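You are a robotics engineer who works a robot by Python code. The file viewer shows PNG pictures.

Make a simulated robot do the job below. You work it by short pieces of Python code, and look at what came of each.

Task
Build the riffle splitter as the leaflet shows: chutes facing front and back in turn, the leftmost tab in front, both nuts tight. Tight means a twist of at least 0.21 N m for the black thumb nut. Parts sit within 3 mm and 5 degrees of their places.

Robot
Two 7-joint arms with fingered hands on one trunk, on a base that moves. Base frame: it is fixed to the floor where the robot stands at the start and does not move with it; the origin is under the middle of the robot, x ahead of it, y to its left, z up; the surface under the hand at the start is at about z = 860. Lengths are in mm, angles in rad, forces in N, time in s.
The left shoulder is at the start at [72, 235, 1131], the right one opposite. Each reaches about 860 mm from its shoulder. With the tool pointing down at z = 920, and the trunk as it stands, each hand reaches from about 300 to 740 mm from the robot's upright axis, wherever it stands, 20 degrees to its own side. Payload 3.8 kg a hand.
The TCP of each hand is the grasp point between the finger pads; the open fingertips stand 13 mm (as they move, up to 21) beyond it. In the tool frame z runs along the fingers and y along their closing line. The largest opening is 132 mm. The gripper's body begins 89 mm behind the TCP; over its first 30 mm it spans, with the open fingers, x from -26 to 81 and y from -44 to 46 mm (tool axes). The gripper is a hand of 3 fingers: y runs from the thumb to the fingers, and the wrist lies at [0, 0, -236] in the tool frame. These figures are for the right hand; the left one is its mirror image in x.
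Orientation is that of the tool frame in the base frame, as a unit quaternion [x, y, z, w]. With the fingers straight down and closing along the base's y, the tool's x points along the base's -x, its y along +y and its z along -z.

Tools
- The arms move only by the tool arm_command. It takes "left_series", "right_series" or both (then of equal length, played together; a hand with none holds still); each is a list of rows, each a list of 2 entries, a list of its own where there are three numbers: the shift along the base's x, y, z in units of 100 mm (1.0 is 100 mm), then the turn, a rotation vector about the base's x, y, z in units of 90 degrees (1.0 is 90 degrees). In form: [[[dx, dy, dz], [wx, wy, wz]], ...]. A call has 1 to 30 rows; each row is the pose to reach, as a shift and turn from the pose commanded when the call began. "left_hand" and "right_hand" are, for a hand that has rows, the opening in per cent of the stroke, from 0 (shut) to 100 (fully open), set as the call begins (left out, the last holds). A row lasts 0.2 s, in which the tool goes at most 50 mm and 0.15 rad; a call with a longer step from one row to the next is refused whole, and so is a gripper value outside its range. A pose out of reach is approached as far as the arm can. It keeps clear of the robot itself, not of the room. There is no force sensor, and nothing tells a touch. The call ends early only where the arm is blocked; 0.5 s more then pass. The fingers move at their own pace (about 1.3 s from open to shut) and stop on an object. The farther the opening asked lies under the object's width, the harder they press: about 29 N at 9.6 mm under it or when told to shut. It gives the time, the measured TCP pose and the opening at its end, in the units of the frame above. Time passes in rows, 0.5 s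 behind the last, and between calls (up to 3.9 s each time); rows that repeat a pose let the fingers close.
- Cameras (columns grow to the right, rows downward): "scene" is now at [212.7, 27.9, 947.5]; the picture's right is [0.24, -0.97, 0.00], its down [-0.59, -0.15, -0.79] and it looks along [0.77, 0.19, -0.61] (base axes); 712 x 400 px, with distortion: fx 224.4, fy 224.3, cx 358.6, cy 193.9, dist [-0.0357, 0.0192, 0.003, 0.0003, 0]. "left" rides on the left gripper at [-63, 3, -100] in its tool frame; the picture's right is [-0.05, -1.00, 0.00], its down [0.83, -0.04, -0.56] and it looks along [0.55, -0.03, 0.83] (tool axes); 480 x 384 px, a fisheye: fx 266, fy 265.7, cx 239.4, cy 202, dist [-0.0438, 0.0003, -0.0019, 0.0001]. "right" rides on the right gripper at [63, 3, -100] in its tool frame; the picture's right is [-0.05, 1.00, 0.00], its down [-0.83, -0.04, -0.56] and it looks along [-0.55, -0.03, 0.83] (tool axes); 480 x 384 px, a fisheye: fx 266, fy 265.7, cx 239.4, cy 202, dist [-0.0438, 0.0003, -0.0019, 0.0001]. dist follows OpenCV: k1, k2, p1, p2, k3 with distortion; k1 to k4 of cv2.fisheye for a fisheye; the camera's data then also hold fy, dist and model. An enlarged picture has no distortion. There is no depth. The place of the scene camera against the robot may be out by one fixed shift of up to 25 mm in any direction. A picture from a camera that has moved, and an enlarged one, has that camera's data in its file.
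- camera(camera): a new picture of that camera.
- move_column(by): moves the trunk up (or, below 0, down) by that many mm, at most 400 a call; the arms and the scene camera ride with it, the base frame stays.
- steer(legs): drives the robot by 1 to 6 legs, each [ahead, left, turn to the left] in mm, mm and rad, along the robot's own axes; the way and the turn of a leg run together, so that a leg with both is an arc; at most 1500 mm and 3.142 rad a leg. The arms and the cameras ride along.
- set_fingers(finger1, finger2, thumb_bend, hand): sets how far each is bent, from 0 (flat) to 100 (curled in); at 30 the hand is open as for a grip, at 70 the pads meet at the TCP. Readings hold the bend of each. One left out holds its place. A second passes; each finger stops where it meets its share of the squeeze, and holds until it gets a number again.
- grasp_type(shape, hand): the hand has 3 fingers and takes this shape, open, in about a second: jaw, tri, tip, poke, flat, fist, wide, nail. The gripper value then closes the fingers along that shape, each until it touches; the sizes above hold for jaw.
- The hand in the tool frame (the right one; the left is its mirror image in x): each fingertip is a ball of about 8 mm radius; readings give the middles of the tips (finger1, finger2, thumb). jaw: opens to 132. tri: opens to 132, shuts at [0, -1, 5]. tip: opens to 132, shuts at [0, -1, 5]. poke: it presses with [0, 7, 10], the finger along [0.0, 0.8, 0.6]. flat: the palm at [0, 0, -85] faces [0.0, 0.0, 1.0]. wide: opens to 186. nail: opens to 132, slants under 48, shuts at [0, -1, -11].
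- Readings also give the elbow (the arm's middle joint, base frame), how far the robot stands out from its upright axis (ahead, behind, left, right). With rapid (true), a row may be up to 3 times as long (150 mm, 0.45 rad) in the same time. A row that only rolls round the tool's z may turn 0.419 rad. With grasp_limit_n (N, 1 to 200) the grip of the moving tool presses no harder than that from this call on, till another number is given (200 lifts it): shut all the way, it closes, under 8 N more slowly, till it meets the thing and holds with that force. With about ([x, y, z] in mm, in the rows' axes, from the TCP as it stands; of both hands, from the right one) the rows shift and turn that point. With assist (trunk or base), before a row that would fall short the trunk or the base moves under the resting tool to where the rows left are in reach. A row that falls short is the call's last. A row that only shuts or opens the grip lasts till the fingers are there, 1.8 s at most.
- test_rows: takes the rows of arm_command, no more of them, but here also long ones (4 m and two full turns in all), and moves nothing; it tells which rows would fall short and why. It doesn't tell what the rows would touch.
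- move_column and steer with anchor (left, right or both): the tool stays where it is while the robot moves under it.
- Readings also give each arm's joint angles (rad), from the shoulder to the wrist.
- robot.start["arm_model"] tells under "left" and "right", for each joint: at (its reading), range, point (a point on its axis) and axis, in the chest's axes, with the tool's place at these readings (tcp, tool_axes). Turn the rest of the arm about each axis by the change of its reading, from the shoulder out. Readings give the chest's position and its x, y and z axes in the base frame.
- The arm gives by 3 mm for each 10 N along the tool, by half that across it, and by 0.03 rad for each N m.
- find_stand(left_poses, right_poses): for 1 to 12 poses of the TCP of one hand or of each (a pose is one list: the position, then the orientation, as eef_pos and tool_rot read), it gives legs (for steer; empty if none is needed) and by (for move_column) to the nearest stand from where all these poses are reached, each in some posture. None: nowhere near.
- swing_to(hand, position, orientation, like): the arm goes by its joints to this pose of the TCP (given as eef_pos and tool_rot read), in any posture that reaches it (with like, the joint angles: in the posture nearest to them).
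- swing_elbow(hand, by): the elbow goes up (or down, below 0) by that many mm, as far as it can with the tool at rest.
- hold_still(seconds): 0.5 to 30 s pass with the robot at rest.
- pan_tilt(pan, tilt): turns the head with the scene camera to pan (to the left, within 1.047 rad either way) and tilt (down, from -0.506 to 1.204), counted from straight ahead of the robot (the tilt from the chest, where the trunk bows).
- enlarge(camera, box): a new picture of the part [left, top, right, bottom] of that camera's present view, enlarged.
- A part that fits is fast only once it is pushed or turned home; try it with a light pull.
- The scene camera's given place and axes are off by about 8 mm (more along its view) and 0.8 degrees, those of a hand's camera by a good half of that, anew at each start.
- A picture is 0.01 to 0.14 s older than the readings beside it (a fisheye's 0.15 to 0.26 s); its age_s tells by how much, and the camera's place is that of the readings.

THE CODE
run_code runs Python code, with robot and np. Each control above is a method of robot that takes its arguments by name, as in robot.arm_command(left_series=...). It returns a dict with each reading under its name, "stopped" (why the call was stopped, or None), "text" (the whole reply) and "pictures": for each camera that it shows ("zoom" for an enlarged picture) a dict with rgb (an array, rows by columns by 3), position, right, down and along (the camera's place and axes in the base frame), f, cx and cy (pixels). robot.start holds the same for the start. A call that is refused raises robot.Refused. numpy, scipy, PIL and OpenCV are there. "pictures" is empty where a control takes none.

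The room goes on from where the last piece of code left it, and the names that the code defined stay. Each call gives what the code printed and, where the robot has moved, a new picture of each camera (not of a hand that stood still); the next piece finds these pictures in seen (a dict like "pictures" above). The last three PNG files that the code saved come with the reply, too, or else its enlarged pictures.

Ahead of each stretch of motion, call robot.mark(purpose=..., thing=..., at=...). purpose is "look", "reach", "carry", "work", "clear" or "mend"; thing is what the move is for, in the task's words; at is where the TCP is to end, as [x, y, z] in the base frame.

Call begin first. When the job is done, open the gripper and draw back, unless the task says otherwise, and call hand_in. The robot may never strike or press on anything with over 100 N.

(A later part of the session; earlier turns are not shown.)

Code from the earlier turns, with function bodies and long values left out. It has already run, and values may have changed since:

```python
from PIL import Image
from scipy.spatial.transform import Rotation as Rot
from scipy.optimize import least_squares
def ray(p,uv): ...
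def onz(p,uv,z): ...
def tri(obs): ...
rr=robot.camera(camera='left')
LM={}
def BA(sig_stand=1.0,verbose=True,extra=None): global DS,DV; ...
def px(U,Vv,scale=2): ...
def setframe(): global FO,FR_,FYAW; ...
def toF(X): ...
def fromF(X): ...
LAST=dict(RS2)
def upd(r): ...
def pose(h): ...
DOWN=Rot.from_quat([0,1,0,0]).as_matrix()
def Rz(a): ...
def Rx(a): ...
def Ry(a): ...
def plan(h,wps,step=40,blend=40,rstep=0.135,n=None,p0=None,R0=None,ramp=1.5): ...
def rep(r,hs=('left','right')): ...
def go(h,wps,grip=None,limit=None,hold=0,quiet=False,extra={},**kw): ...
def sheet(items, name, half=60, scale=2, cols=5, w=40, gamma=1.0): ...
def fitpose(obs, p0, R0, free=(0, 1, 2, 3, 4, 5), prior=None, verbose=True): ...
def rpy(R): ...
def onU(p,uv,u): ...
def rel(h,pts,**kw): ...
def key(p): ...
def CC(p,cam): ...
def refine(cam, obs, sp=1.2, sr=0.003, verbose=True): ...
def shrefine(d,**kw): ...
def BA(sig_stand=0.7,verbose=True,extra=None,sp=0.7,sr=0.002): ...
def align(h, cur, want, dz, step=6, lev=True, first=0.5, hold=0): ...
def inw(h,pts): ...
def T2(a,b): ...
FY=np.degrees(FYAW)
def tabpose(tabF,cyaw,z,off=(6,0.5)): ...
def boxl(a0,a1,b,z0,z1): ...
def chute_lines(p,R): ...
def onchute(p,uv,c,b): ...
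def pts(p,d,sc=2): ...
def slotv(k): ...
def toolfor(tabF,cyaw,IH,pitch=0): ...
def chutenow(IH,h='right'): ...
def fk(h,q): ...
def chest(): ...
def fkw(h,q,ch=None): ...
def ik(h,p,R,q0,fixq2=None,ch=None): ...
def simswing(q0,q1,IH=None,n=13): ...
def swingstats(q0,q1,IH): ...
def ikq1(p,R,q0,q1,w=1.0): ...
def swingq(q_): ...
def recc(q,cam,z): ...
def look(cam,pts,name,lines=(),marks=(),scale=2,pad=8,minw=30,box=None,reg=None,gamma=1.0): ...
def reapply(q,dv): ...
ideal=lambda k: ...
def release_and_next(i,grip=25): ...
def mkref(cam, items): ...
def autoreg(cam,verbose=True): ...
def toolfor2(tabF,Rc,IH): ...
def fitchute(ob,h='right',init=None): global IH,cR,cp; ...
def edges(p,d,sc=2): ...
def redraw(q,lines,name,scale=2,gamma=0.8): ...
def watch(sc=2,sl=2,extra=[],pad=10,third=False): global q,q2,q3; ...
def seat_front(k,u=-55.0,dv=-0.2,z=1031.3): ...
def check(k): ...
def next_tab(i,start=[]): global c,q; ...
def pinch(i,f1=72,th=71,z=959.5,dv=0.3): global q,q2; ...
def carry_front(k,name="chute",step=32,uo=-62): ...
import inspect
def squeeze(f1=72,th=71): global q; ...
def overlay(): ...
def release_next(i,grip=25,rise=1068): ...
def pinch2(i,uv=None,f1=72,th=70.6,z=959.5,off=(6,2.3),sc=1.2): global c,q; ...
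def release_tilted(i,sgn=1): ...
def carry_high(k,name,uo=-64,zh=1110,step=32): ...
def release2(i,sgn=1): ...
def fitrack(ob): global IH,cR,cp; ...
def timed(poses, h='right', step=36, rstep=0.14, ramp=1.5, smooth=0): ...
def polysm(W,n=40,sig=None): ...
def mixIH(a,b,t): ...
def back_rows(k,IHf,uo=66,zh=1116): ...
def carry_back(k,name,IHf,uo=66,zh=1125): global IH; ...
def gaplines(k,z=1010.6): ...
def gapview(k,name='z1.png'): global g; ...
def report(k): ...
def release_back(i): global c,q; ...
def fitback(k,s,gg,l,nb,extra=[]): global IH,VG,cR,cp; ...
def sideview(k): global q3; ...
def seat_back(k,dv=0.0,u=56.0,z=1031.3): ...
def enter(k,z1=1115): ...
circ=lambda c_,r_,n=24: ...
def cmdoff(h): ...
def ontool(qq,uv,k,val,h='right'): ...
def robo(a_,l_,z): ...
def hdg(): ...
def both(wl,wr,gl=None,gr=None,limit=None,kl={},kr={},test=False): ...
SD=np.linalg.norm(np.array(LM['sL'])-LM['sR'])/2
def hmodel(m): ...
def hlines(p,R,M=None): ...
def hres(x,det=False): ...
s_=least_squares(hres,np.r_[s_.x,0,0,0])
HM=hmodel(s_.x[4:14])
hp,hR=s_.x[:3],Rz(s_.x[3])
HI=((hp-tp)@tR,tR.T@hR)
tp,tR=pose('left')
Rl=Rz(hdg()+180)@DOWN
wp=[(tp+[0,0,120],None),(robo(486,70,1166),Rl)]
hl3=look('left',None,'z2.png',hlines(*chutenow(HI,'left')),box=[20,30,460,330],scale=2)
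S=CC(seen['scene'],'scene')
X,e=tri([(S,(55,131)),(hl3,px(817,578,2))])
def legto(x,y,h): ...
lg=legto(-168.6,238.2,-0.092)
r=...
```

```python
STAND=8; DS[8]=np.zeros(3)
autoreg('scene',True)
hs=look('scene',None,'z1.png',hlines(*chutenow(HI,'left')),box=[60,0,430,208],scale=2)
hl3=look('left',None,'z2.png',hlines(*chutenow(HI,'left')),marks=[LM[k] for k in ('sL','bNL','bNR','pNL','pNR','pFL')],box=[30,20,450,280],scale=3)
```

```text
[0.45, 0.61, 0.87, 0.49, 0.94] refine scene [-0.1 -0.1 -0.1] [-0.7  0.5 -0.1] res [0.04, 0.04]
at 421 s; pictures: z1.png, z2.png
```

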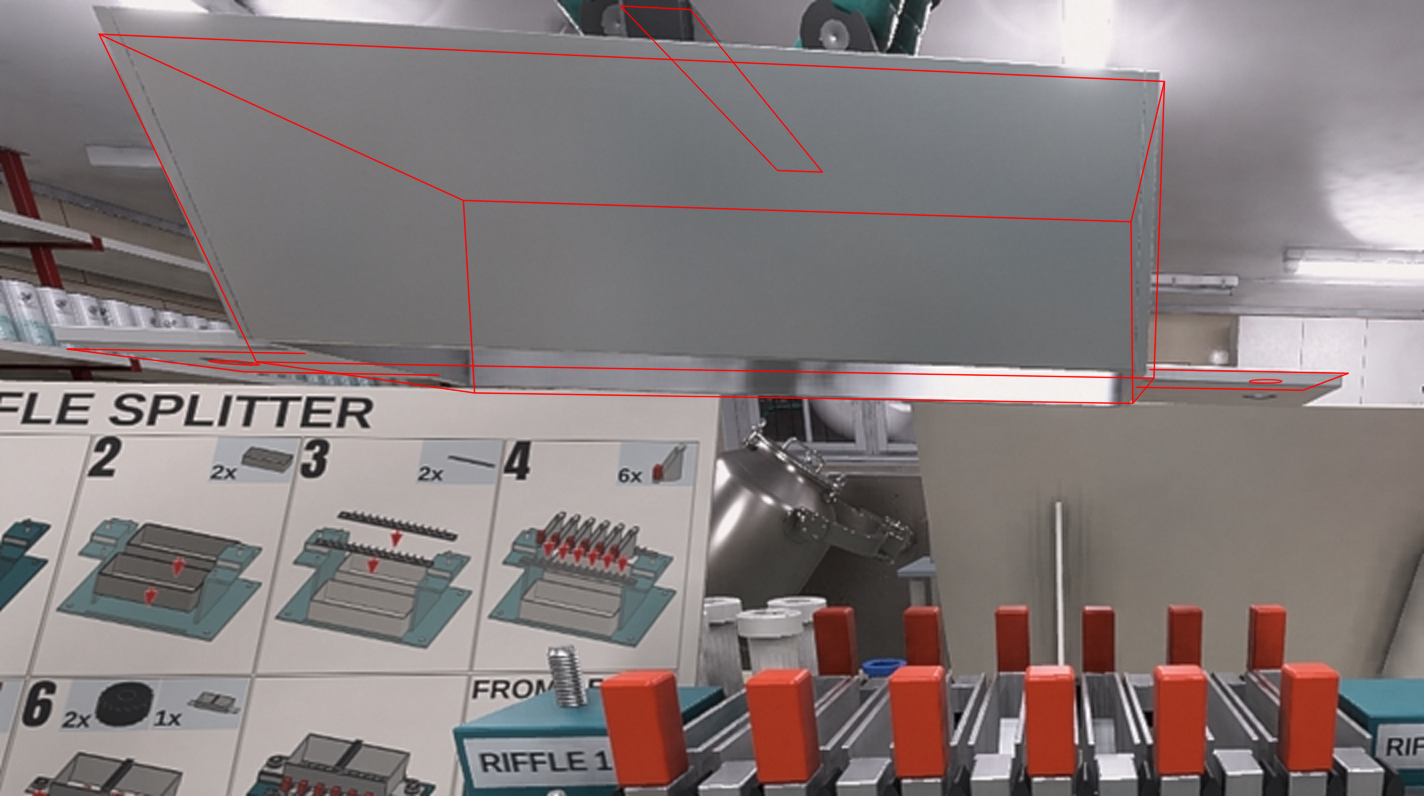

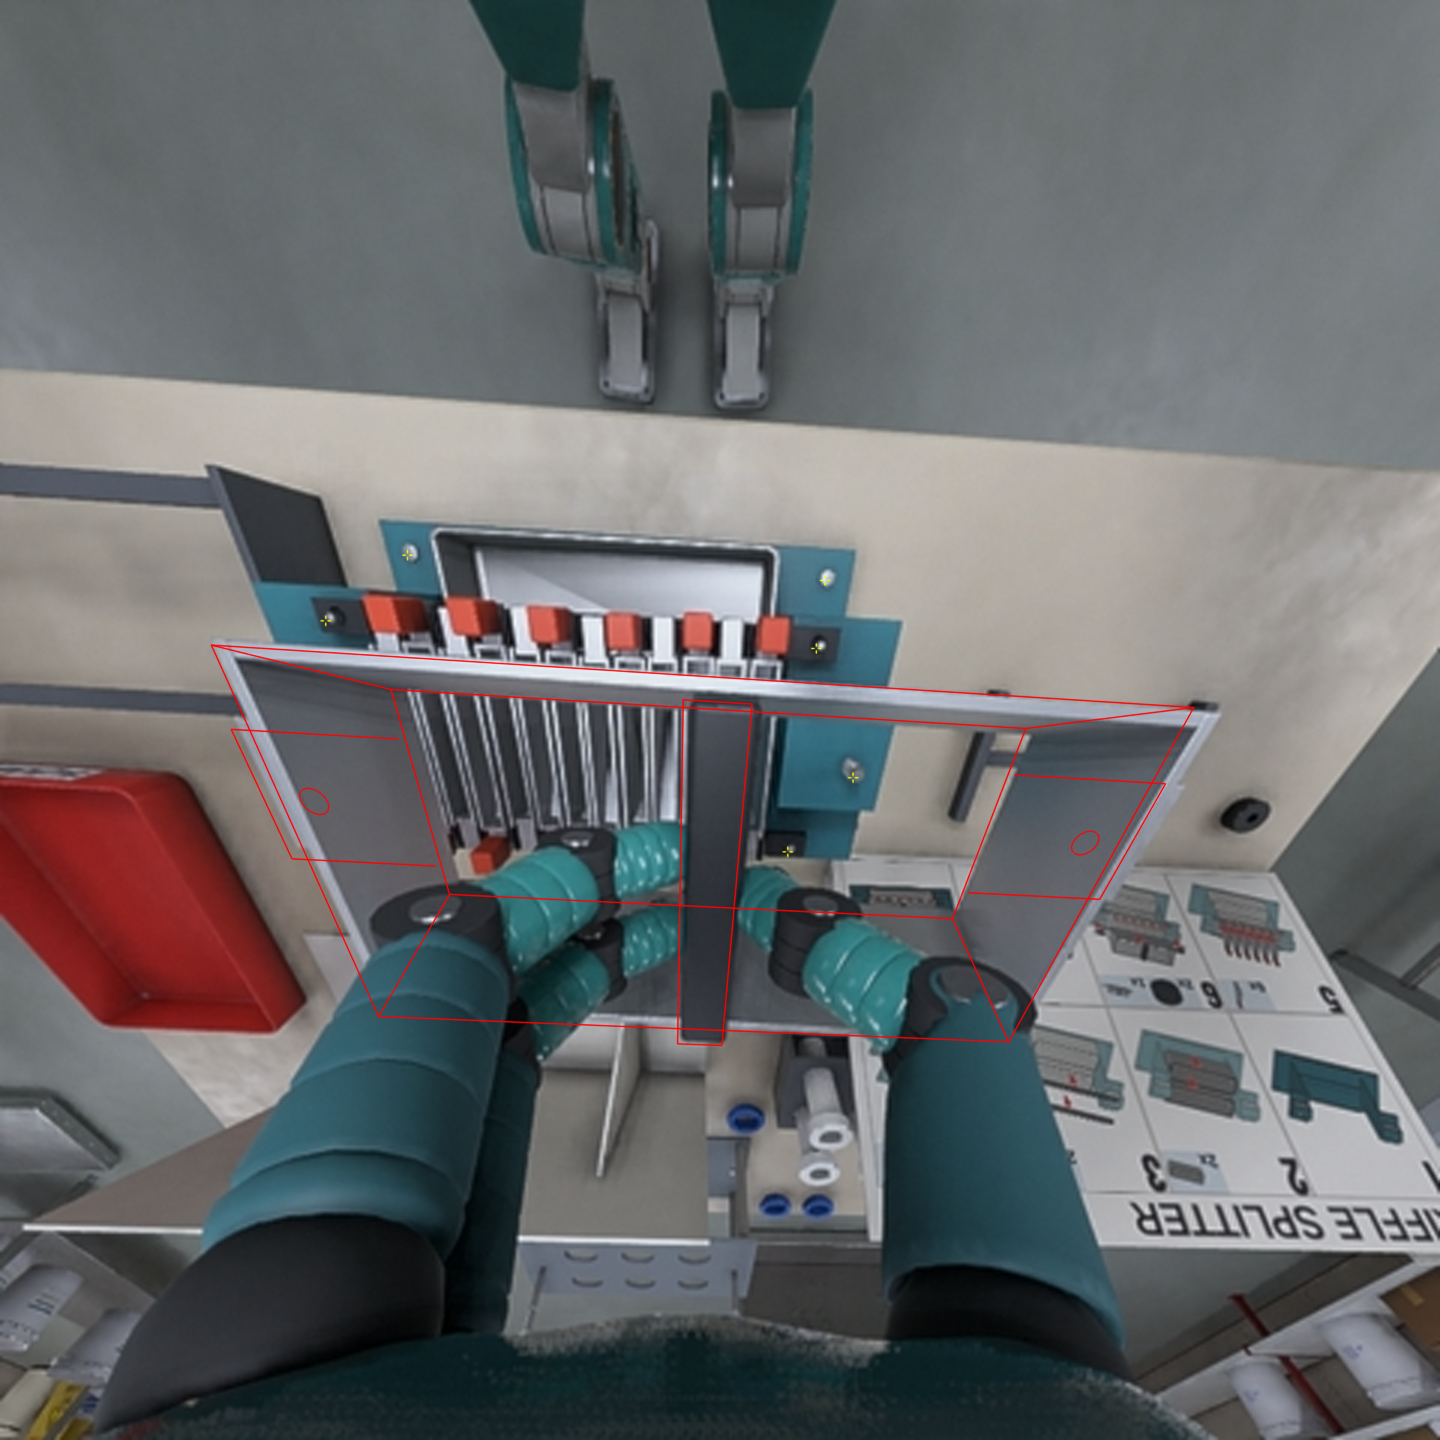

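```python
HM['hbR']=np.array([0,-SD,0.]); HM['hbL']=np.array([0,SD,0.])
def hp_(qq,d,sc): return [(qq,px(u[0],u[1],sc),HM[k]) for k,u in d.items()]
def fithop(ob,**kw):
    global HI,hp,hR
    hp,hR=fitpose(ob,*chutenow(HI,'left'),**kw); tp,tR=pose('left'); HI=((hp-tp)@tR,tR.T@hR); print('hopper',toF(hp),'rpy',rpy(FR_.T@hR),'in hand',HI[0],'holes',toF(hp+hR@HM['hbL']),toF(hp+hR@HM['hbR']))
fithop(hp_(hl3,{'tNR':(211,638),'tNL':(1221,711),'barNR':(686,706),'barNL':(756,712),'barFR':(680,1040),'barFL':(726,1043),'fNL':(1186,787)},3)+hp_(hs,{'tNL':(94,6),'tNR':(1160,72),'bNL':(245,338),'bNR':(1147,372),'fNL':(52,327),'fNR':(1340,368),'hbR':(1259,396)},2))
SL,SR=toF(LM['sL']),toF(LM['sR']); print(SL,SR)
wl=[toolfor([0.2,0,1075],0,HI),toolfor([0.2,0,1043],0,HI)]; wr=[(fromF([0,-228,1085]),Rz(FY+90)@DOWN)]
both(wl,wr,kl=dict(step=25,blend=20),test=True)
```

```text
res [-0.7 -0.2 -0.  -1.  -0.1  0.4 -0.1  0.6 -0.6 -0.9 -0.2 -1.3  0.8 -0.2 -0.2  0.8 -0.5  0.2 -0.2  1.6 -0.3  0.2 -0.4  0.5  1.5 -0.2  0.2 -0.2]
hopper [  -3.3   68.3 1102.3] rpy [1.02, 1.59, -0.87] in hand [-1.  -3.1 62. ] holes [  -1.2  204.7 1104.8] [  -5.5  -68.1 1099.9]
[   0.1  136.3 1029.3] [   0.2 -136.5 1029.3]
11 every row is in reach
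left fingertips at the last pose, as now bent (base frame): [[301.0, 181.0, 1105.0], [325.0, 178.0, 1105.0], [315.0, 204.0, 1105.0]]
right fingertips at the last pose, as now bent (base frame): [[279.0, -46.0, 1090.0], [278.0, -22.0, 1090.0], [312.0, -37.0, 1090.0]]
at 421 s; pictures: scene
```

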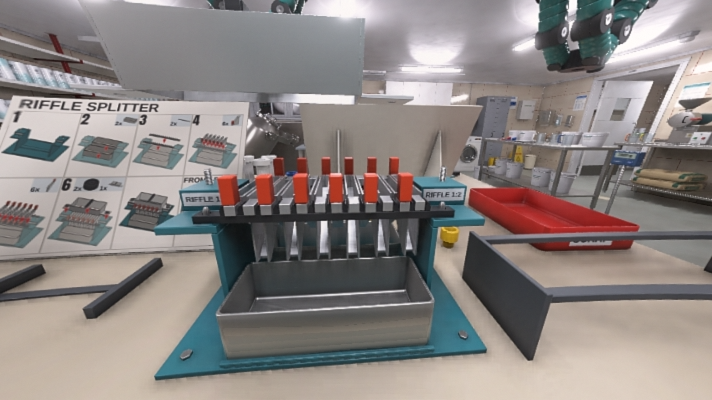

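```python
robot.mark(purpose="carry", thing="hopper", at=[float(x) for x in fromF([0,0,1073])])
r=both(wl,wr,kl=dict(step=25,blend=20)); print(r['left_fingertips'],r['left_joint angles'],r['right_joint angles'])
GRP={'left':'L30','right':'R30','scene':'S30'}
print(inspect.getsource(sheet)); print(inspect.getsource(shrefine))
sheet([('scene',k) for k in ('sL','sR','pNL','pNR','bNL','bNR')]+[('right',k) for k in ('sR','pNR','pFR','bNR')]+[('left',k) for k in ('pNL','pNR','bNL','bNR')])
```

```text
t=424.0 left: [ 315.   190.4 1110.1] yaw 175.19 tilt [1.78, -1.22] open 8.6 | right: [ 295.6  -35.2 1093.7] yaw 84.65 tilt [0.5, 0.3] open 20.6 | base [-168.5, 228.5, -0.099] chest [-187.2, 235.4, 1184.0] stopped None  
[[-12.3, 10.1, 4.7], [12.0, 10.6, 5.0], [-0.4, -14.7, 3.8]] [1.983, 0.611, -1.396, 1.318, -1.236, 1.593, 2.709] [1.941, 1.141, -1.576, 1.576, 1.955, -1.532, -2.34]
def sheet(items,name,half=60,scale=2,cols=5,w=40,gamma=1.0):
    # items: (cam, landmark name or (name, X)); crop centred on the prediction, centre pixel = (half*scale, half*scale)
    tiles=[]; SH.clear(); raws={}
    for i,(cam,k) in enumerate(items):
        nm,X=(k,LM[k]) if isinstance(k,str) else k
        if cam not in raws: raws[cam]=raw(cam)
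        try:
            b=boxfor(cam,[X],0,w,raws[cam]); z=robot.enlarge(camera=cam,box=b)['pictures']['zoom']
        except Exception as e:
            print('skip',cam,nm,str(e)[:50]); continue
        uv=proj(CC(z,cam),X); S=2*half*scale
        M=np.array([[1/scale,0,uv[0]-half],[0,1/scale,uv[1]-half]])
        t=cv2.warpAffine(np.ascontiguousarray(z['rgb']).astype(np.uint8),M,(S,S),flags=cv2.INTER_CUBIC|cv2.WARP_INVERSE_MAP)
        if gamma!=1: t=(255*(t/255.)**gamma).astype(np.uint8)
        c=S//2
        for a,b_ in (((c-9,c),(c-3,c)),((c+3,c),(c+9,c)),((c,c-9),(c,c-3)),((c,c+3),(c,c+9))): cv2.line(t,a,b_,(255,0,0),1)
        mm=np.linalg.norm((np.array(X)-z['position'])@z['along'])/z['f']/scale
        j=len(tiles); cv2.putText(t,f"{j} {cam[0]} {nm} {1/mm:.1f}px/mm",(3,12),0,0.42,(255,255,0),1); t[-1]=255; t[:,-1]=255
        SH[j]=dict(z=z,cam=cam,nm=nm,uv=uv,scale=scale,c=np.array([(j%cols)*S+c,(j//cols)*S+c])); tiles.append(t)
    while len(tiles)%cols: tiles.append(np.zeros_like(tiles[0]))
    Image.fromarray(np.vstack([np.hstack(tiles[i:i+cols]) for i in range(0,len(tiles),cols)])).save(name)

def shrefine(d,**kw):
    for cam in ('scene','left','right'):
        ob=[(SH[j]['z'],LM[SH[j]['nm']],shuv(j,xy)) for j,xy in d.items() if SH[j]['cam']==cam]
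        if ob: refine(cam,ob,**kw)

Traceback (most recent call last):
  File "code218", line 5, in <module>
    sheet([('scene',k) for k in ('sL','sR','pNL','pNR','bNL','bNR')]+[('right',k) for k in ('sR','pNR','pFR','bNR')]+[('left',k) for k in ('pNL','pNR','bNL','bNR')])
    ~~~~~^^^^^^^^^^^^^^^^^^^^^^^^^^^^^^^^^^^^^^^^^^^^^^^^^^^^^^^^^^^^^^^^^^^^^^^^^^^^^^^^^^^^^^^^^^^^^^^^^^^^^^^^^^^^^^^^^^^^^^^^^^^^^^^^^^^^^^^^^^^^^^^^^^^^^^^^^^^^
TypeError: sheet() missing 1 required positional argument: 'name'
at 424 s; pictures: scene, right, left
```

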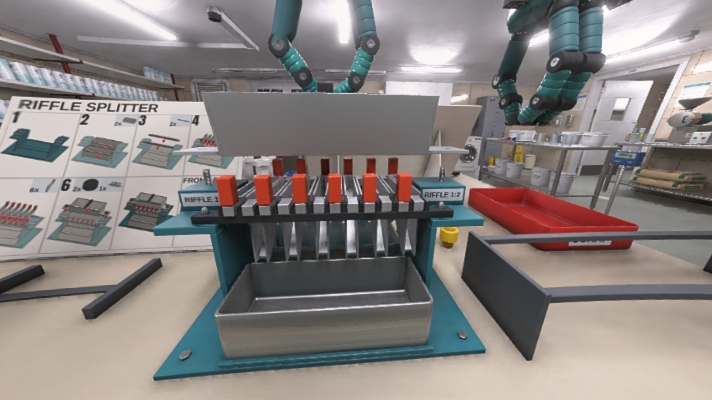

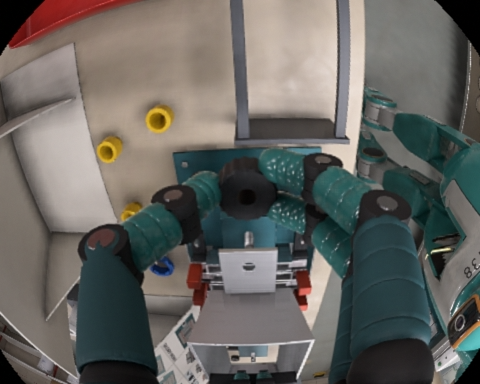

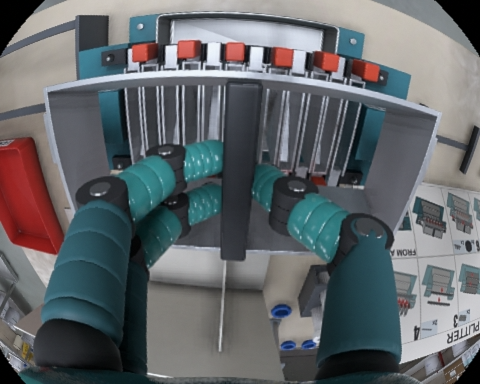

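```python
sheet([('scene',k) for k in ('sL','sR','pNL','pNR','bNL','bNR')]+[('right',k) for k in ('sR','pNR','pFR','sL','bFR')]+[('left',k) for k in ('pNL','pNR','bNL','bNR','pFR')],'z1.png',cols=6)
```

```text
at 424 s; pictures: z1.png
```

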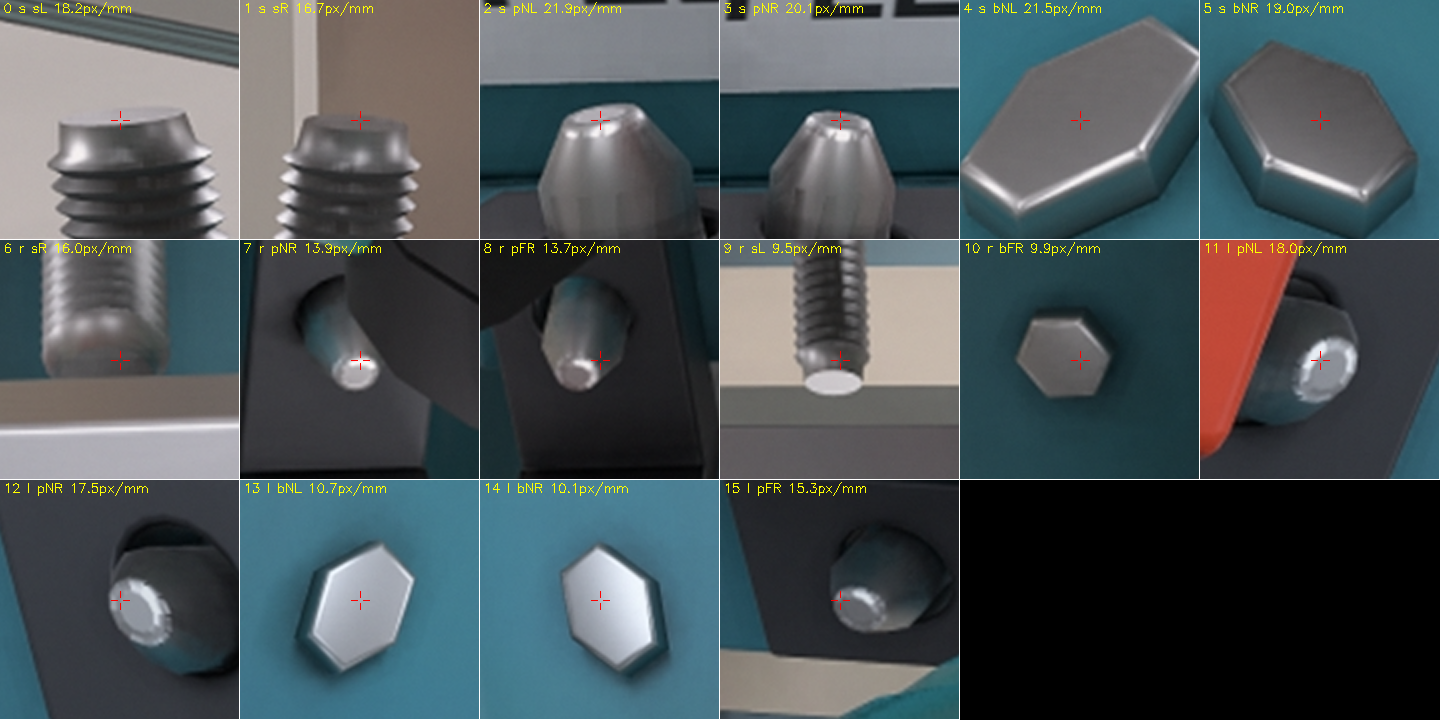

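```python
shrefine({0:(123,117),1:(355,122),2:(603,118),3:(836,123),4:(1084,116),5:(1316,120),7:(355,375),8:(575,375),9:(833,382),10:(1063,358),11:(1324,371),12:(139,610),13:(363,607),14:(608,606),15:(856,609)})
mkref('scene',{k:LM[k] for k in ('pNL','pNR','bNL','bNR')}); mkref('right',{k:LM[k] for k in ('pNR','pFR','bFR')})
def hopview(lines=True):
    global fl,fr,rr,ll
    hp,hR=chutenow(HI,'left'); L_=hlines(hp,hR) if lines else []
    fl=look('scene',[hp+hR@HM[k] for k in ('fNL','fFL','bNL')]+[np.array(LM['sL'])-[0,0,18]],None,L_,scale=1.3,pad=6)
    fr=look('scene',[hp+hR@HM[k] for k in ('fNR','fFR','bNR')]+[np.array(LM['sR'])-[0,0,18]],None,L_,scale=1.3,pad=6)
    Image.fromarray(np.vstack([fl['im'],fr['im']])).save('z1.png')
    rr=look('right',[hp+hR@HM[k] for k in ('fNR','fFR','tNR','tFR')]+[np.array(LM['sR'])-[0,0,18]],'z2.png',L_,scale=2.5,pad=6)
hopview(False)
```

```text
refine scene [-0.3  0.   0.1] [-0.6 -0.  -0. ] res [0.15, 0.13, 0.03, 0.08, 0.12, 0.09]
refine left [-0.6 -0.8  0.3] [ 0.7 -0.3 -0.1] res [0.08, 0.12, 0.01, 0.09, 0.19]
refine right [-1.   1.2 -3. ] [ 1.1 -0.3 -0.4] res [0.11, 0.23, 0.11, 0.17]
at 424 s; pictures: z1.png, z2.png
```

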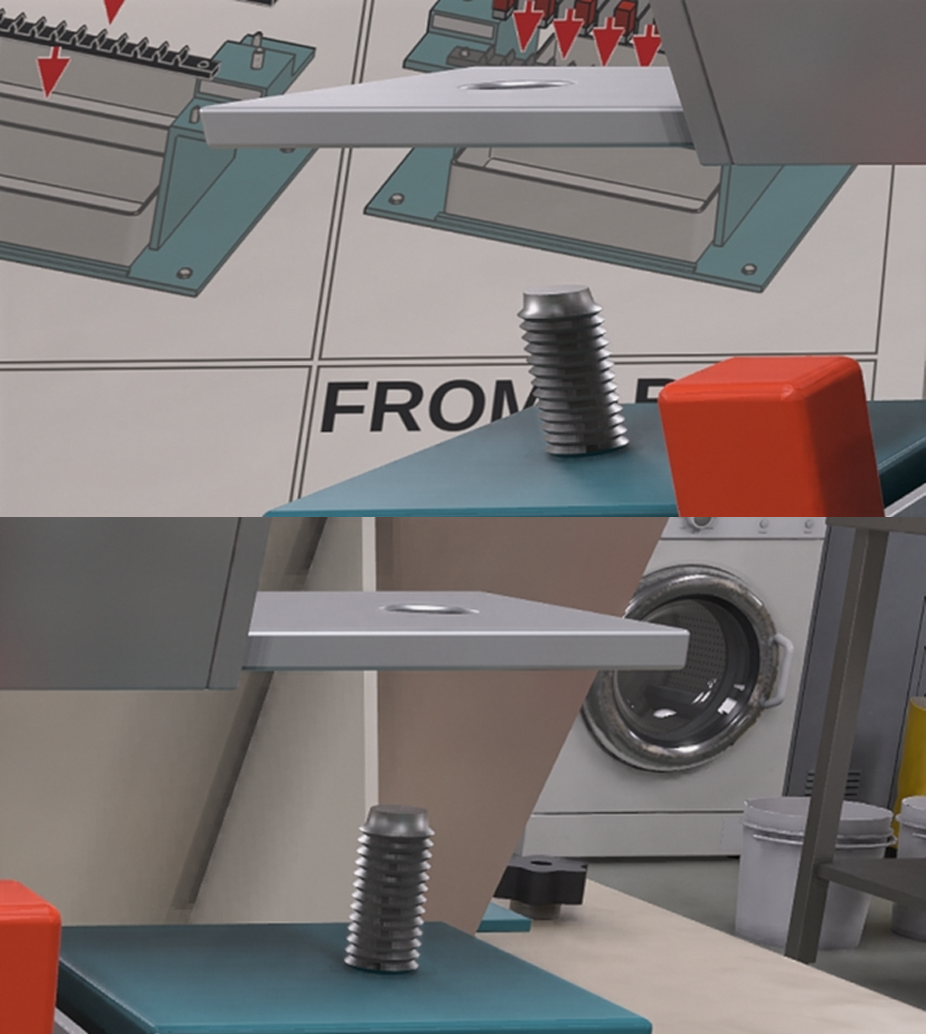

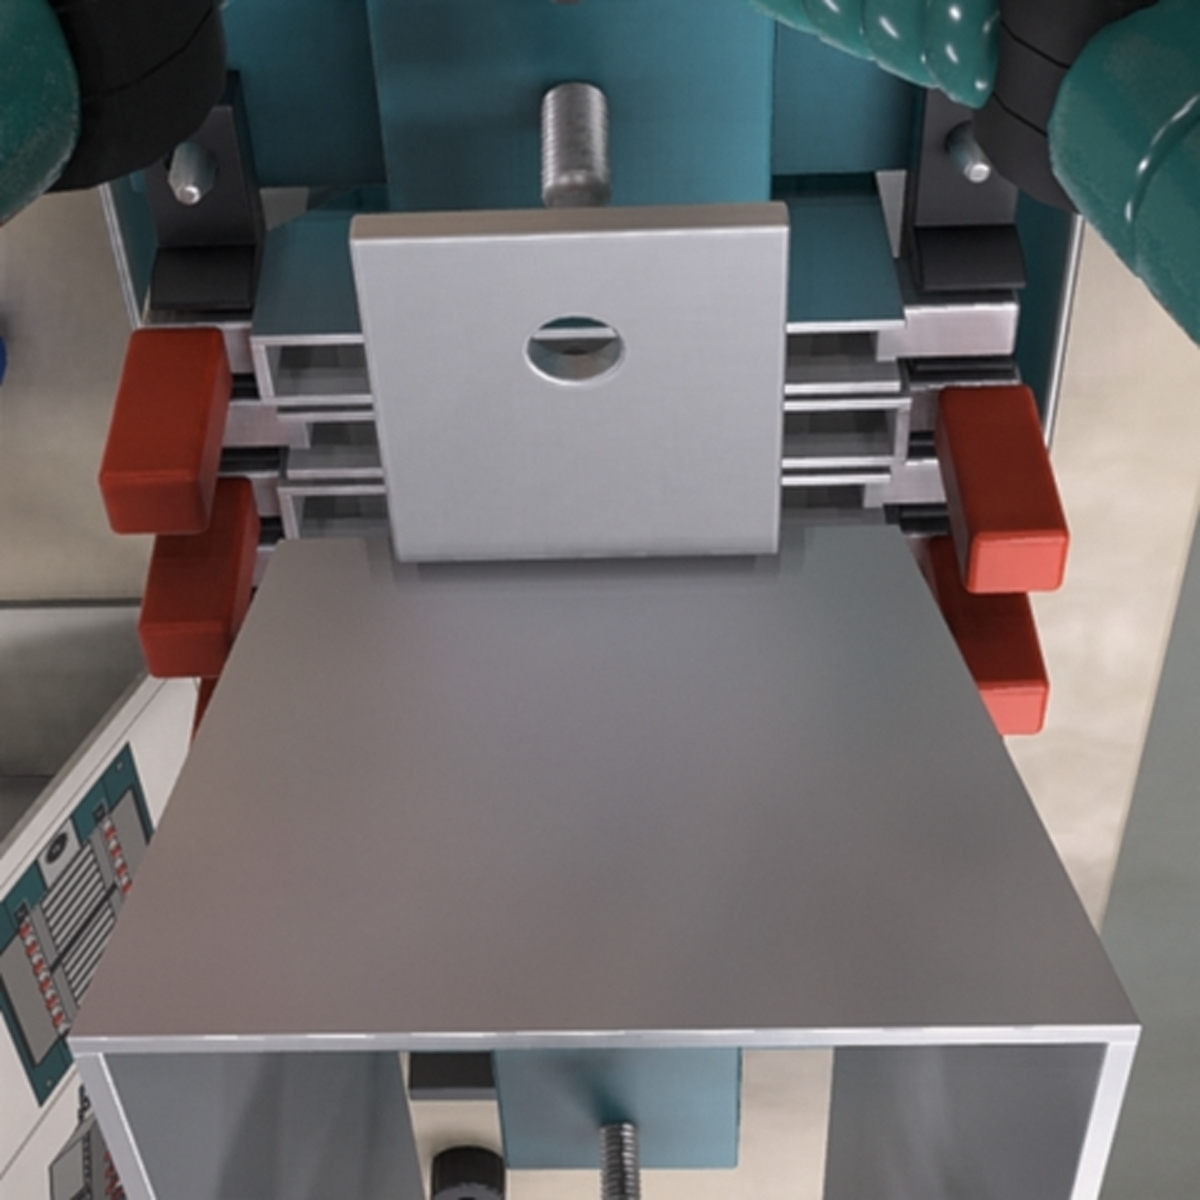

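```python
hp,hR=chutenow(HI,'left')
l1=look('left',[hp+hR@HM['tNL']],None,[],scale=1,minw=50); l2=look('left',[hp+hR@HM['tNR']],None,[],scale=1,minw=50)
r2=look('right',None,None,[],box=[180,325,325,383],scale=1)
Image.fromarray(np.hstack([l2['im'],l1['im'],r2['im']])).save('z3.png')
```

```text
at 424 s; pictures: z3.png
```

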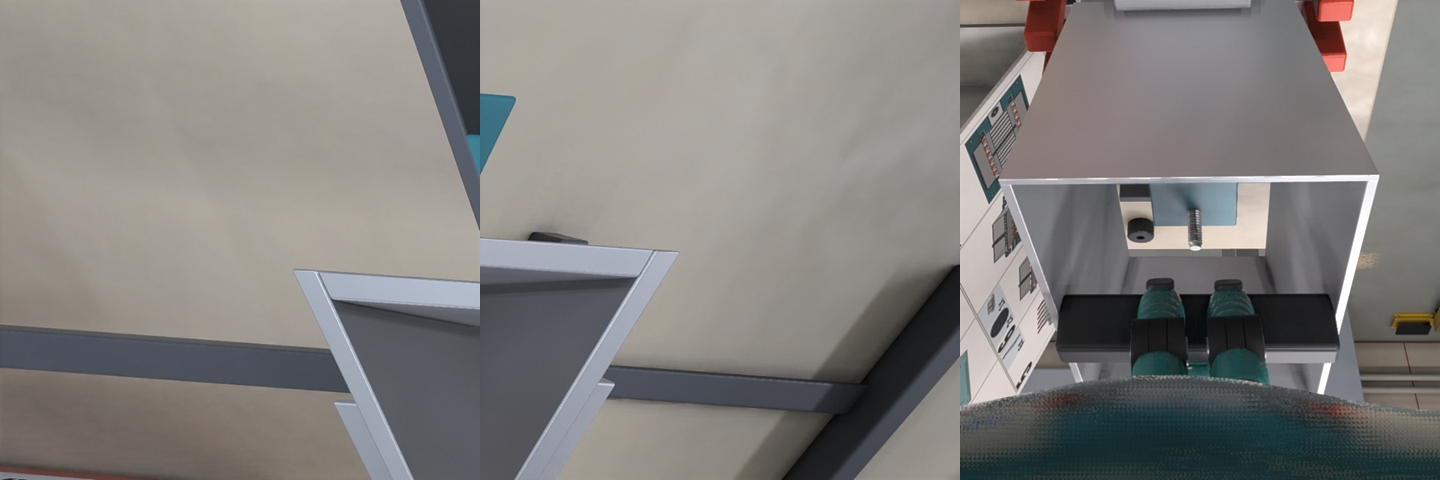

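```python
ob=hp_(fl,{'fNL':(199,110),'fbNL':(207,145),'hL':(516,84),'bNL':(702,164)},1.3)+hp_(fr,{'fNR':(690,114),'fbNR':(687,151),'hR':(431,92),'fFR':(484,75),'bNR':(236,171)},1.3)+hp_(rr,{'fFR':(351,240),'fNR':(790,226),'hR':(576,349),'fiFR':(397,562),'fiNR':(780,553),'tFR':(68,1038),'tNR':(1141,1023),'bFR':(284,541),'bNR':(898,526)},2.5)+hp_(l2,{'tNR':(293,269),'fNR':(334,402)},1)+hp_(l1,{'tNL':(198,252),'fNL':(135,383)},1)
fithop(ob); HOB=ob
# refit the shape too
m0=s_.x[4:14].copy(); names=[]
def hres2(x):
    M=hmodel(x[6:16]); M['hbL']=np.array([0,SD,0.]); M['hbR']=np.array([0,-SD,0.]); R=Rot.from_rotvec(x[3:6]/100).as_matrix()@hR; out=[]
    for qq,uv,A in ob:
        k=[n for n in HM if np.allclose(HM[n],A)][0]; o,d=ray(qq,uv); out+=list(np.cross(hp+x[:3]+R@M[k]-o,d))
    return np.r_[out,(x[6:16]-m0)*0.5]
s2=least_squares(hres2,np.r_[np.zeros(6),m0]); print(s2.x.round(1).tolist(), np.linalg.norm(s2.fun[:-10].reshape(-1,3),axis=1).round(1).tolist())
hp=hp+s2.x[:3]; hR=Rot.from_rotvec(s2.x[3:6]/100).as_matrix()@hR; HM=hmodel(s2.x[6:16]); HM['hbR']=np.array([0,-SD,0.]); HM['hbL']=np.array([0,SD,0.]); tp,tR=pose('left'); HI=((hp-tp)@tR,tR.T@hR)
print(toF(hp),rpy(FR_.T@hR),toF(hp+hR@HM['hbL']),toF(hp+hR@HM['hbR']))
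print('hole dia',np.linalg.norm(onz(rr,px(527,349,2.5),1049.5)-onz(rr,px(625,349,2.5),1049.5)),'stud dia',np.linalg.norm(onz(rr,px(541,170,2.5),1026)-onz(rr,px(610,170,2.5),1026)))
```

```text
res [-0.1  0.2  0.1  0.2  0.3 -0.1 -0.   0.1  0.4 -0.1  0.2  0.   0.1  0.3 -0.1  0.4  0.1 -0.   0.  -0.5  0.2  0.4  0.1 -0.1 -0.3 -0.4 -0.1  0.2 -0.4  0.1 -0.4
  0.3 -0.2 -0.8  0.1  0.2 -0.  -0.2  0.6 -0.4 -0.3 -0.1 -0.   0.1]
hopper [  -0.1   -0.9 1047.5] rpy [0.12, -0.06, 0.27] in hand [-2.2 -3.4 62.5] holes [  -0.7  135.5 1047.8] [   0.5 -137.4 1047.3]
[-0.2, -0.0, 0.0, -0.0, 0.1, 0.1, 101.1, 49.8, 35.7, 54.6, 6.6, 64.8, 46.6, 153.2, 21.9, 3.6] [0.2, 0.1, 0.2, 0.1, 0.1, 0.1, 0.2, 0.2, 0.1, 0.0, 0.0, 0.1, 0.2, 0.2, 0.1, 0.1, 0.3, 0.2, 0.1, 0.4, 0.1, 0.0]
[  -0.3   -1.  1047.6] [0.11, 0.02, 0.33] [  -1.1  135.4 1047.9] [   0.4 -137.4 1047.3]
hole dia 10.339370951129855 stud dia 7.900646162005481
at 424 s; pictures: none, as the robot has not moved
```

```python
r=go('left',[toolfor([0.15,-0.1,1037],0,HI),toolfor([0.15,-0.1,1022],0,HI)],step=7,blend=2); print(r['left_fingertips'])
autoreg('scene',True); autoreg('right',True); hopview(False)
```

```text
t=425.5 left: [ 314.7  190.1 1083. ] yaw 174.61 tilt [1.66, -1.34] open 8.6 | base [-168.5, 228.5, -0.099] chest [-187.2, 235.4, 1184.0] stopped None  
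[[-12.3, 10.1, 4.7], [12.0, 10.6, 5.0], [-0.4, -14.7, 3.8]]
[0.97, 0.98, 0.98, 0.95] refine scene [-0.2  0.   0.2] [-0.5  0.1 -0.2] res [0.01, 0.04, 0.02, 0.03]
[0.85, 0.96, 0.99] refine right [ 0.2  0.3 -0.1] [ 1.7 -0.7  1. ] res [0.07, 0.06, 0.09]
at 426 s; pictures: scene, left, z1.png, z2.png
```

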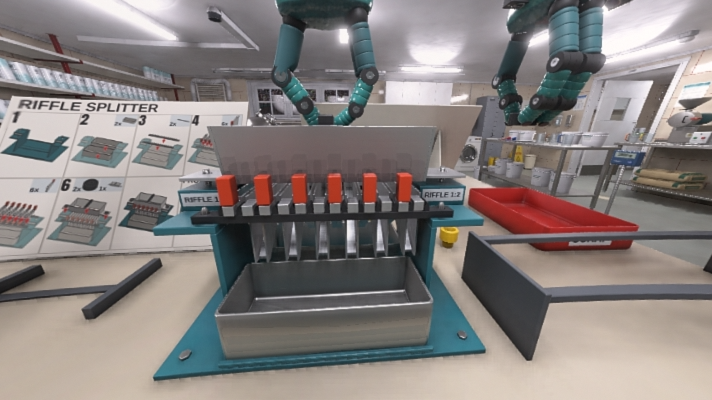

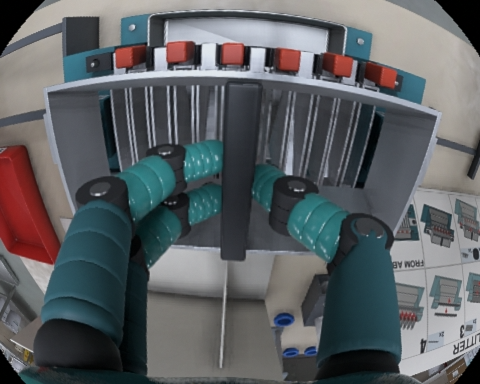

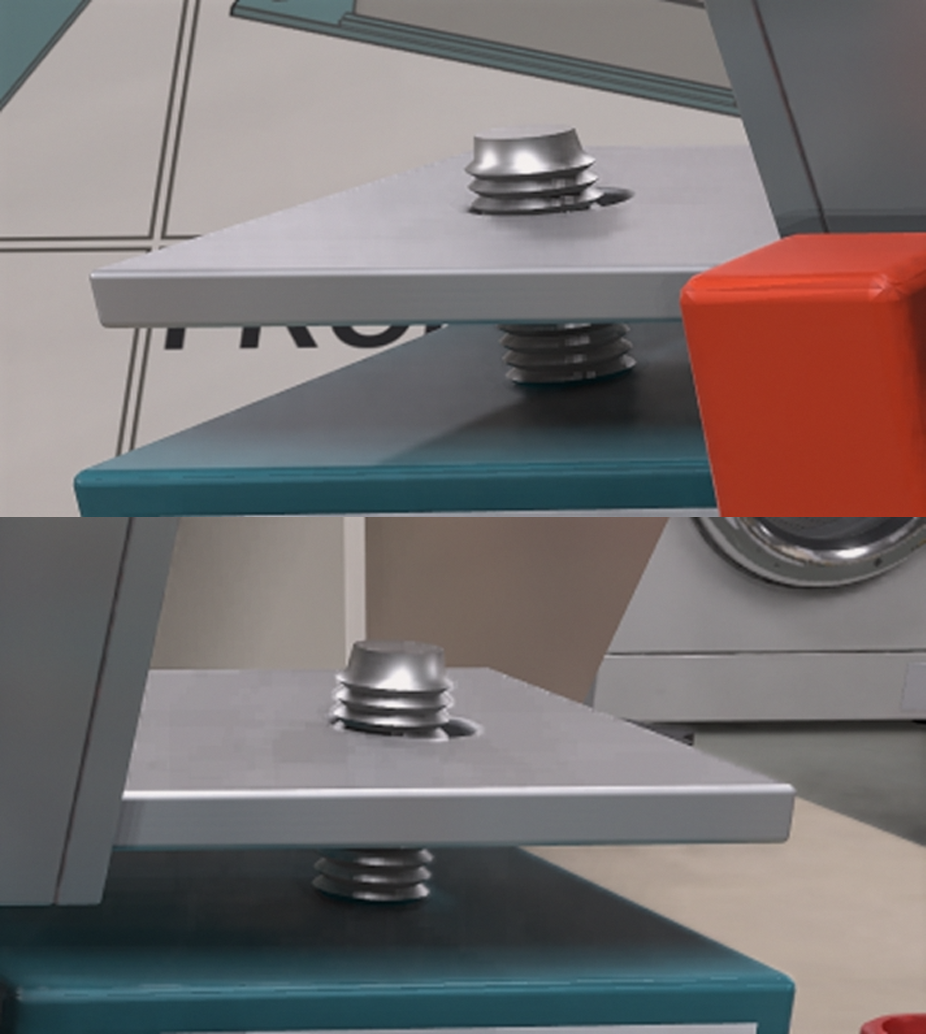

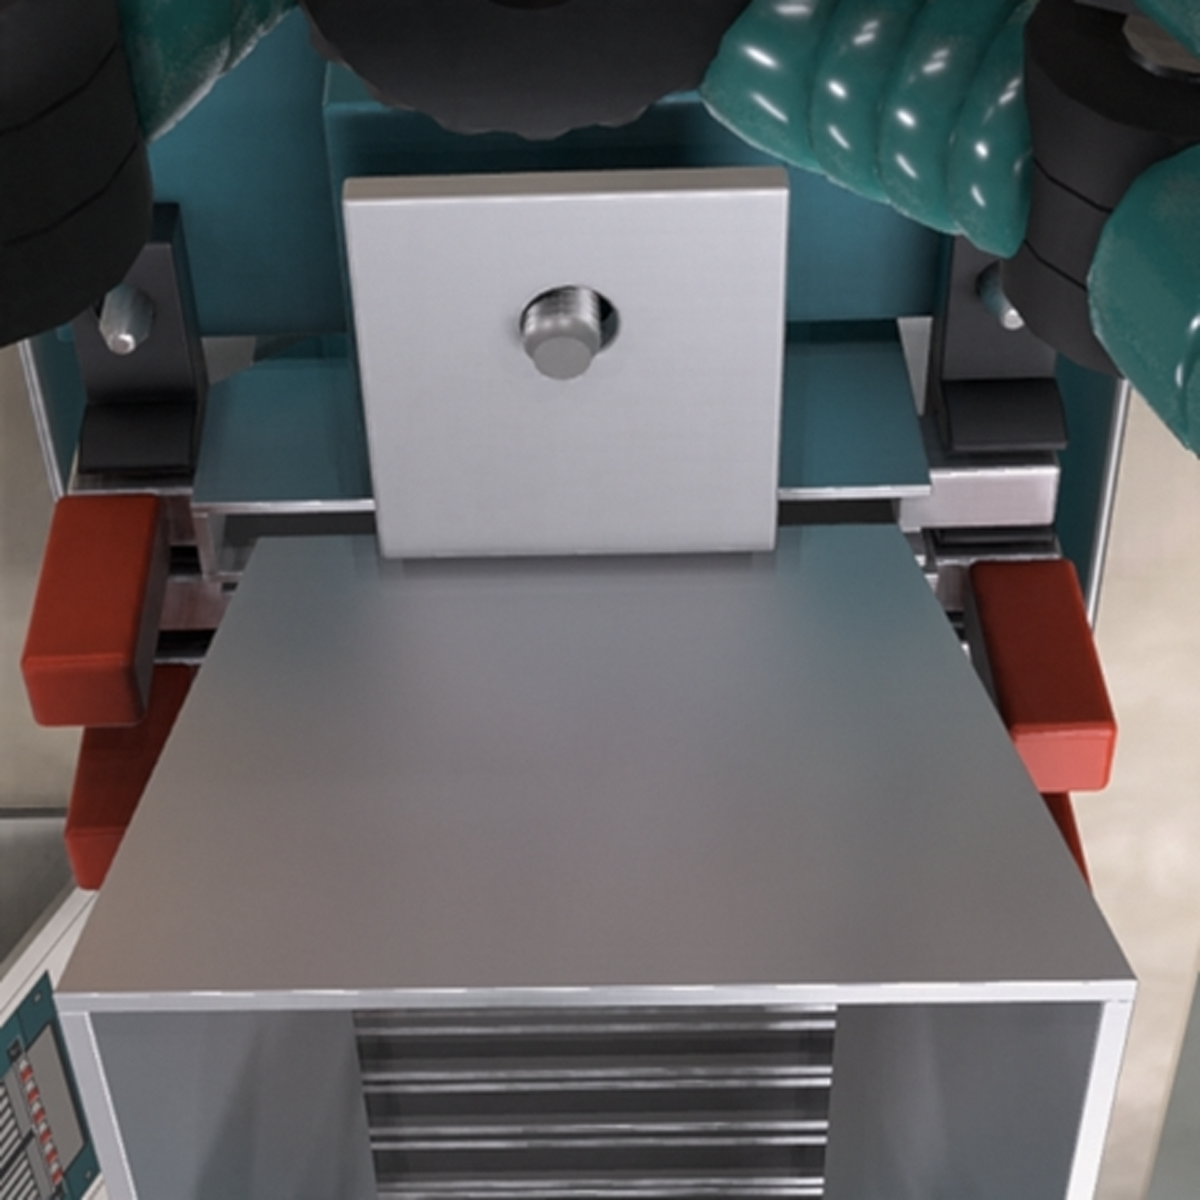

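```python
r=rel('left',[(0.3,0.6,-11.3)],step=6); print(r['left_fingertips'])
autoreg('scene',False); autoreg('right',False); hopview(False)
```

```text
t=426.1 left: [ 314.9  189.4 1074.5] yaw 174.73 tilt [2.0, -1.47] open 8.7 | base [-168.5, 228.5, -0.099] chest [-187.7, 235.4, 1184.1] stopped None  
F [   0.    -4.1 1074.5]
[[-12.3, 10.1, 4.7], [12.0, 10.6, 5.0], [-0.4, -14.7, 3.8]]
at 426 s; pictures: scene, left, z1.png, z2.png
```

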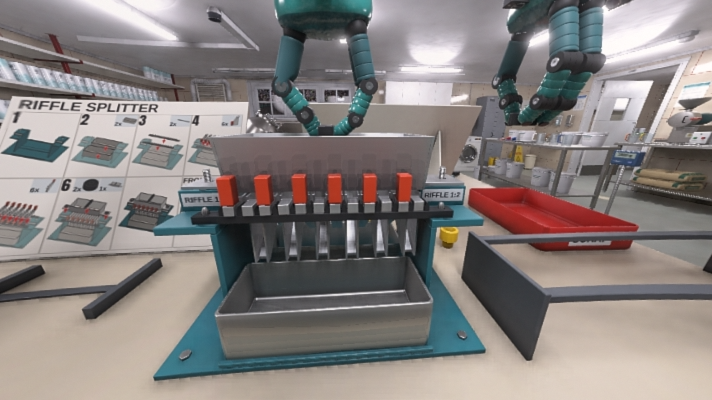

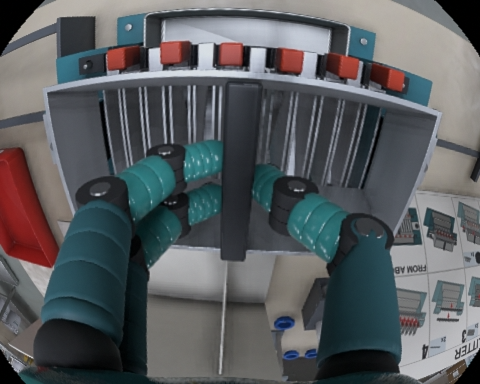

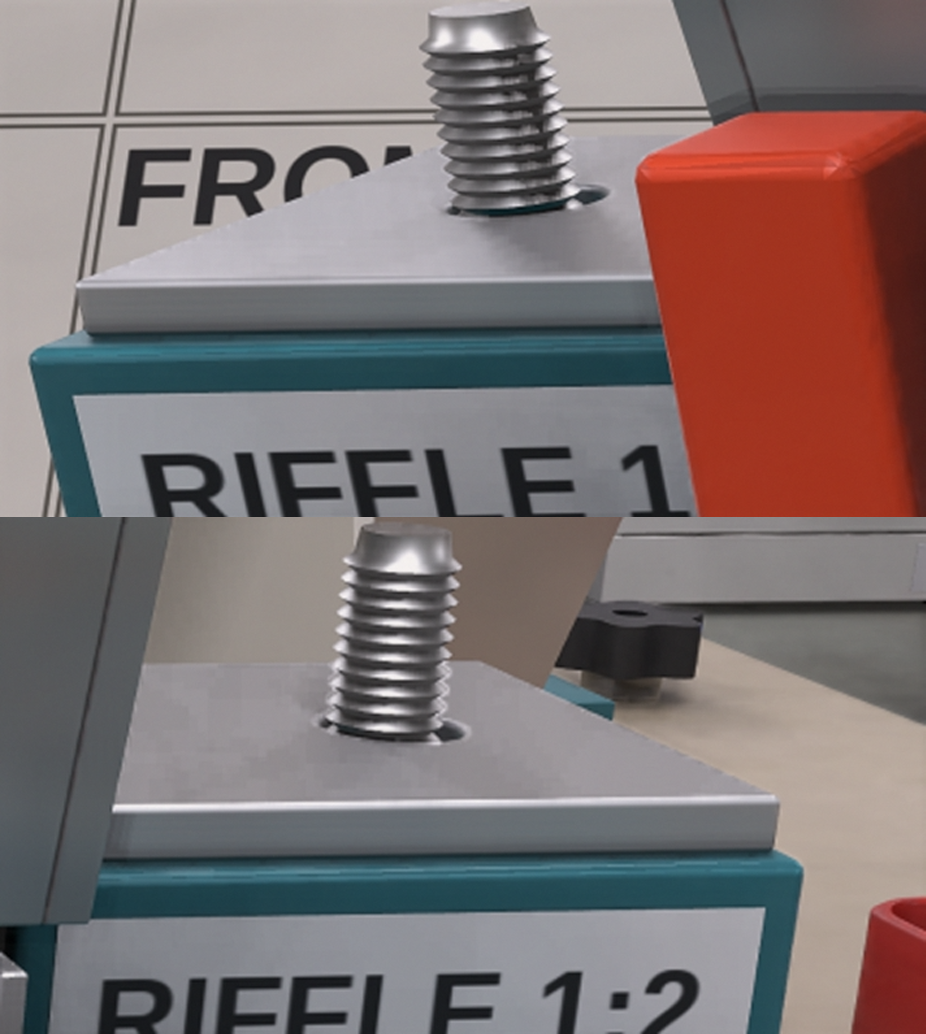

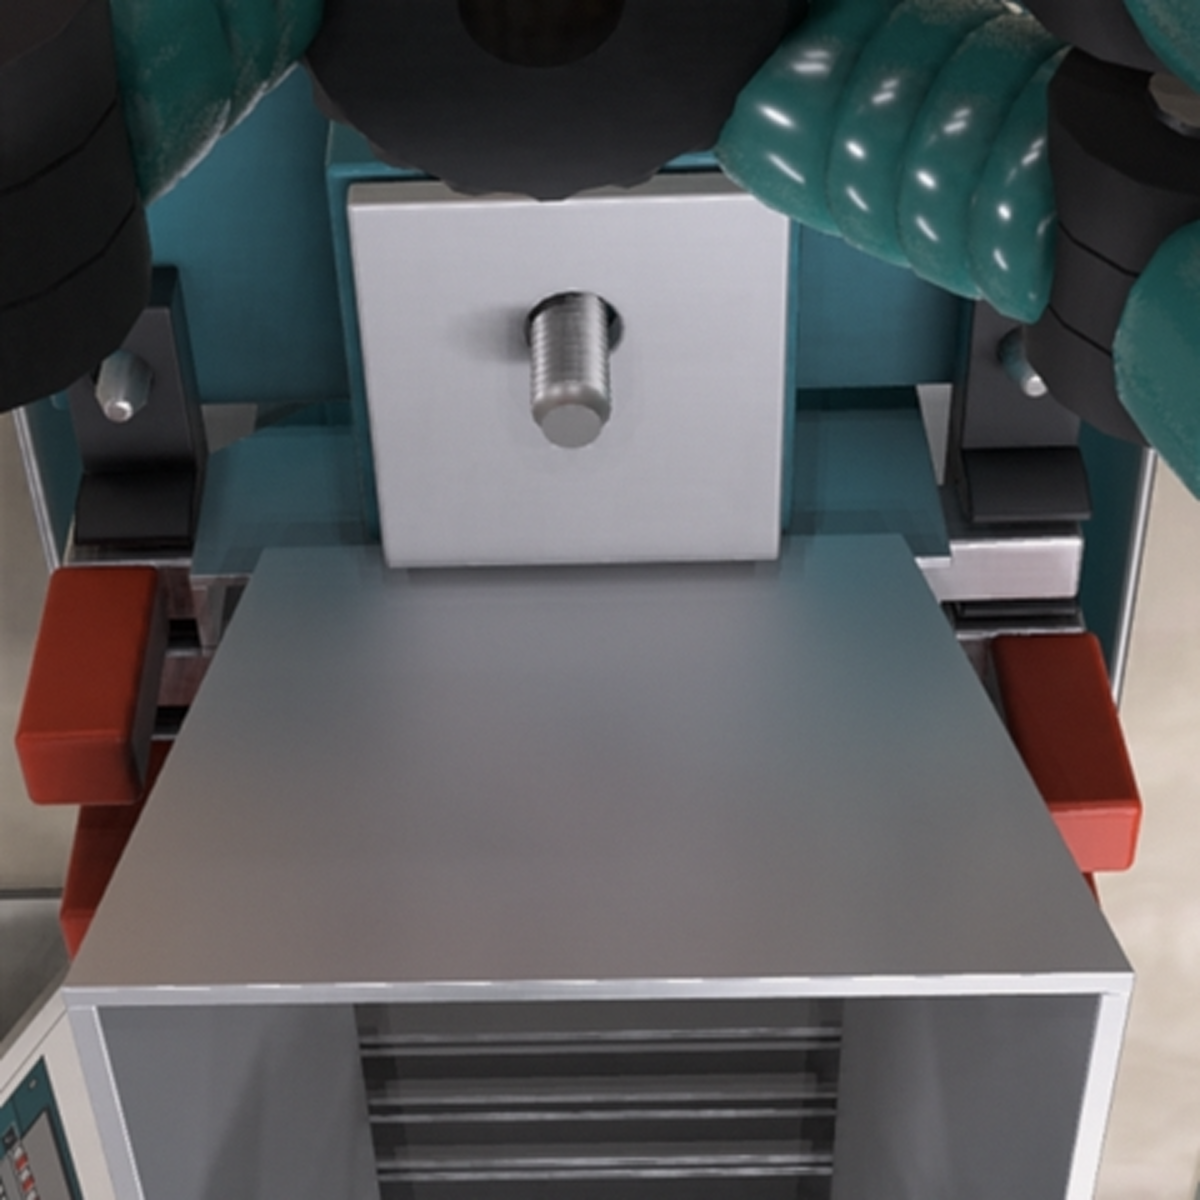

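```python
print(onU(fl,px(78,283,1.3),-21.8),onU(fl,px(85,334,1.3),-21.8),onU(fr,px(779,280,1.3),-21.8),onU(fr,px(777,334,1.3),-21.8))
nA=np.array(LM['nutA']); print(nA)
tp,tR=pose('left'); R=Rz(175)@DOWN
for R_ in (R,Rz(175)@Ry(8)@DOWN):
    rows=plan('left',[(tp+[0,0,50],None),([nA[0]-40,nA[1]-60,1090],R_),([nA[0],nA[1],873],R_)],blend=40); print(robot.test_rows(left_series=rows)['text'][:600])
print(robot.find_stand(left_poses=[[float(nA[0]),float(nA[1]),873.]+[float(x) for x in Rot.from_matrix(R).as_quat()]])['text'])
Lp=CC(seen['left'],'left'); a=look('left',None,'z2.png',[],marks=[nA],box=[380,90,479,260],scale=2)
```

```text
[ -21.6  152.2 1015.4] [ -21.6  152.6 1011.9] [ -22.  -153.7 1015.2] [ -22.  -154.1 1011.4]
[423.7 717.  872.8]
every row is in reach
left fingertips at the last pose, as now bent (base frame): [[411.0, 710.0, 867.0], [435.0, 708.0, 866.0], [425.0, 734.0, 867.0]]
every row is in reach
left fingertips at the last pose, as now bent (base frame): [[411.0, 710.0, 865.0], [435.0, 708.0, 868.0], [425.0, 734.0, 867.0]]
legs: [[75.0, 0.0, 0.0]]
by: -100.0
at 426 s; pictures: scene, z2.png
```

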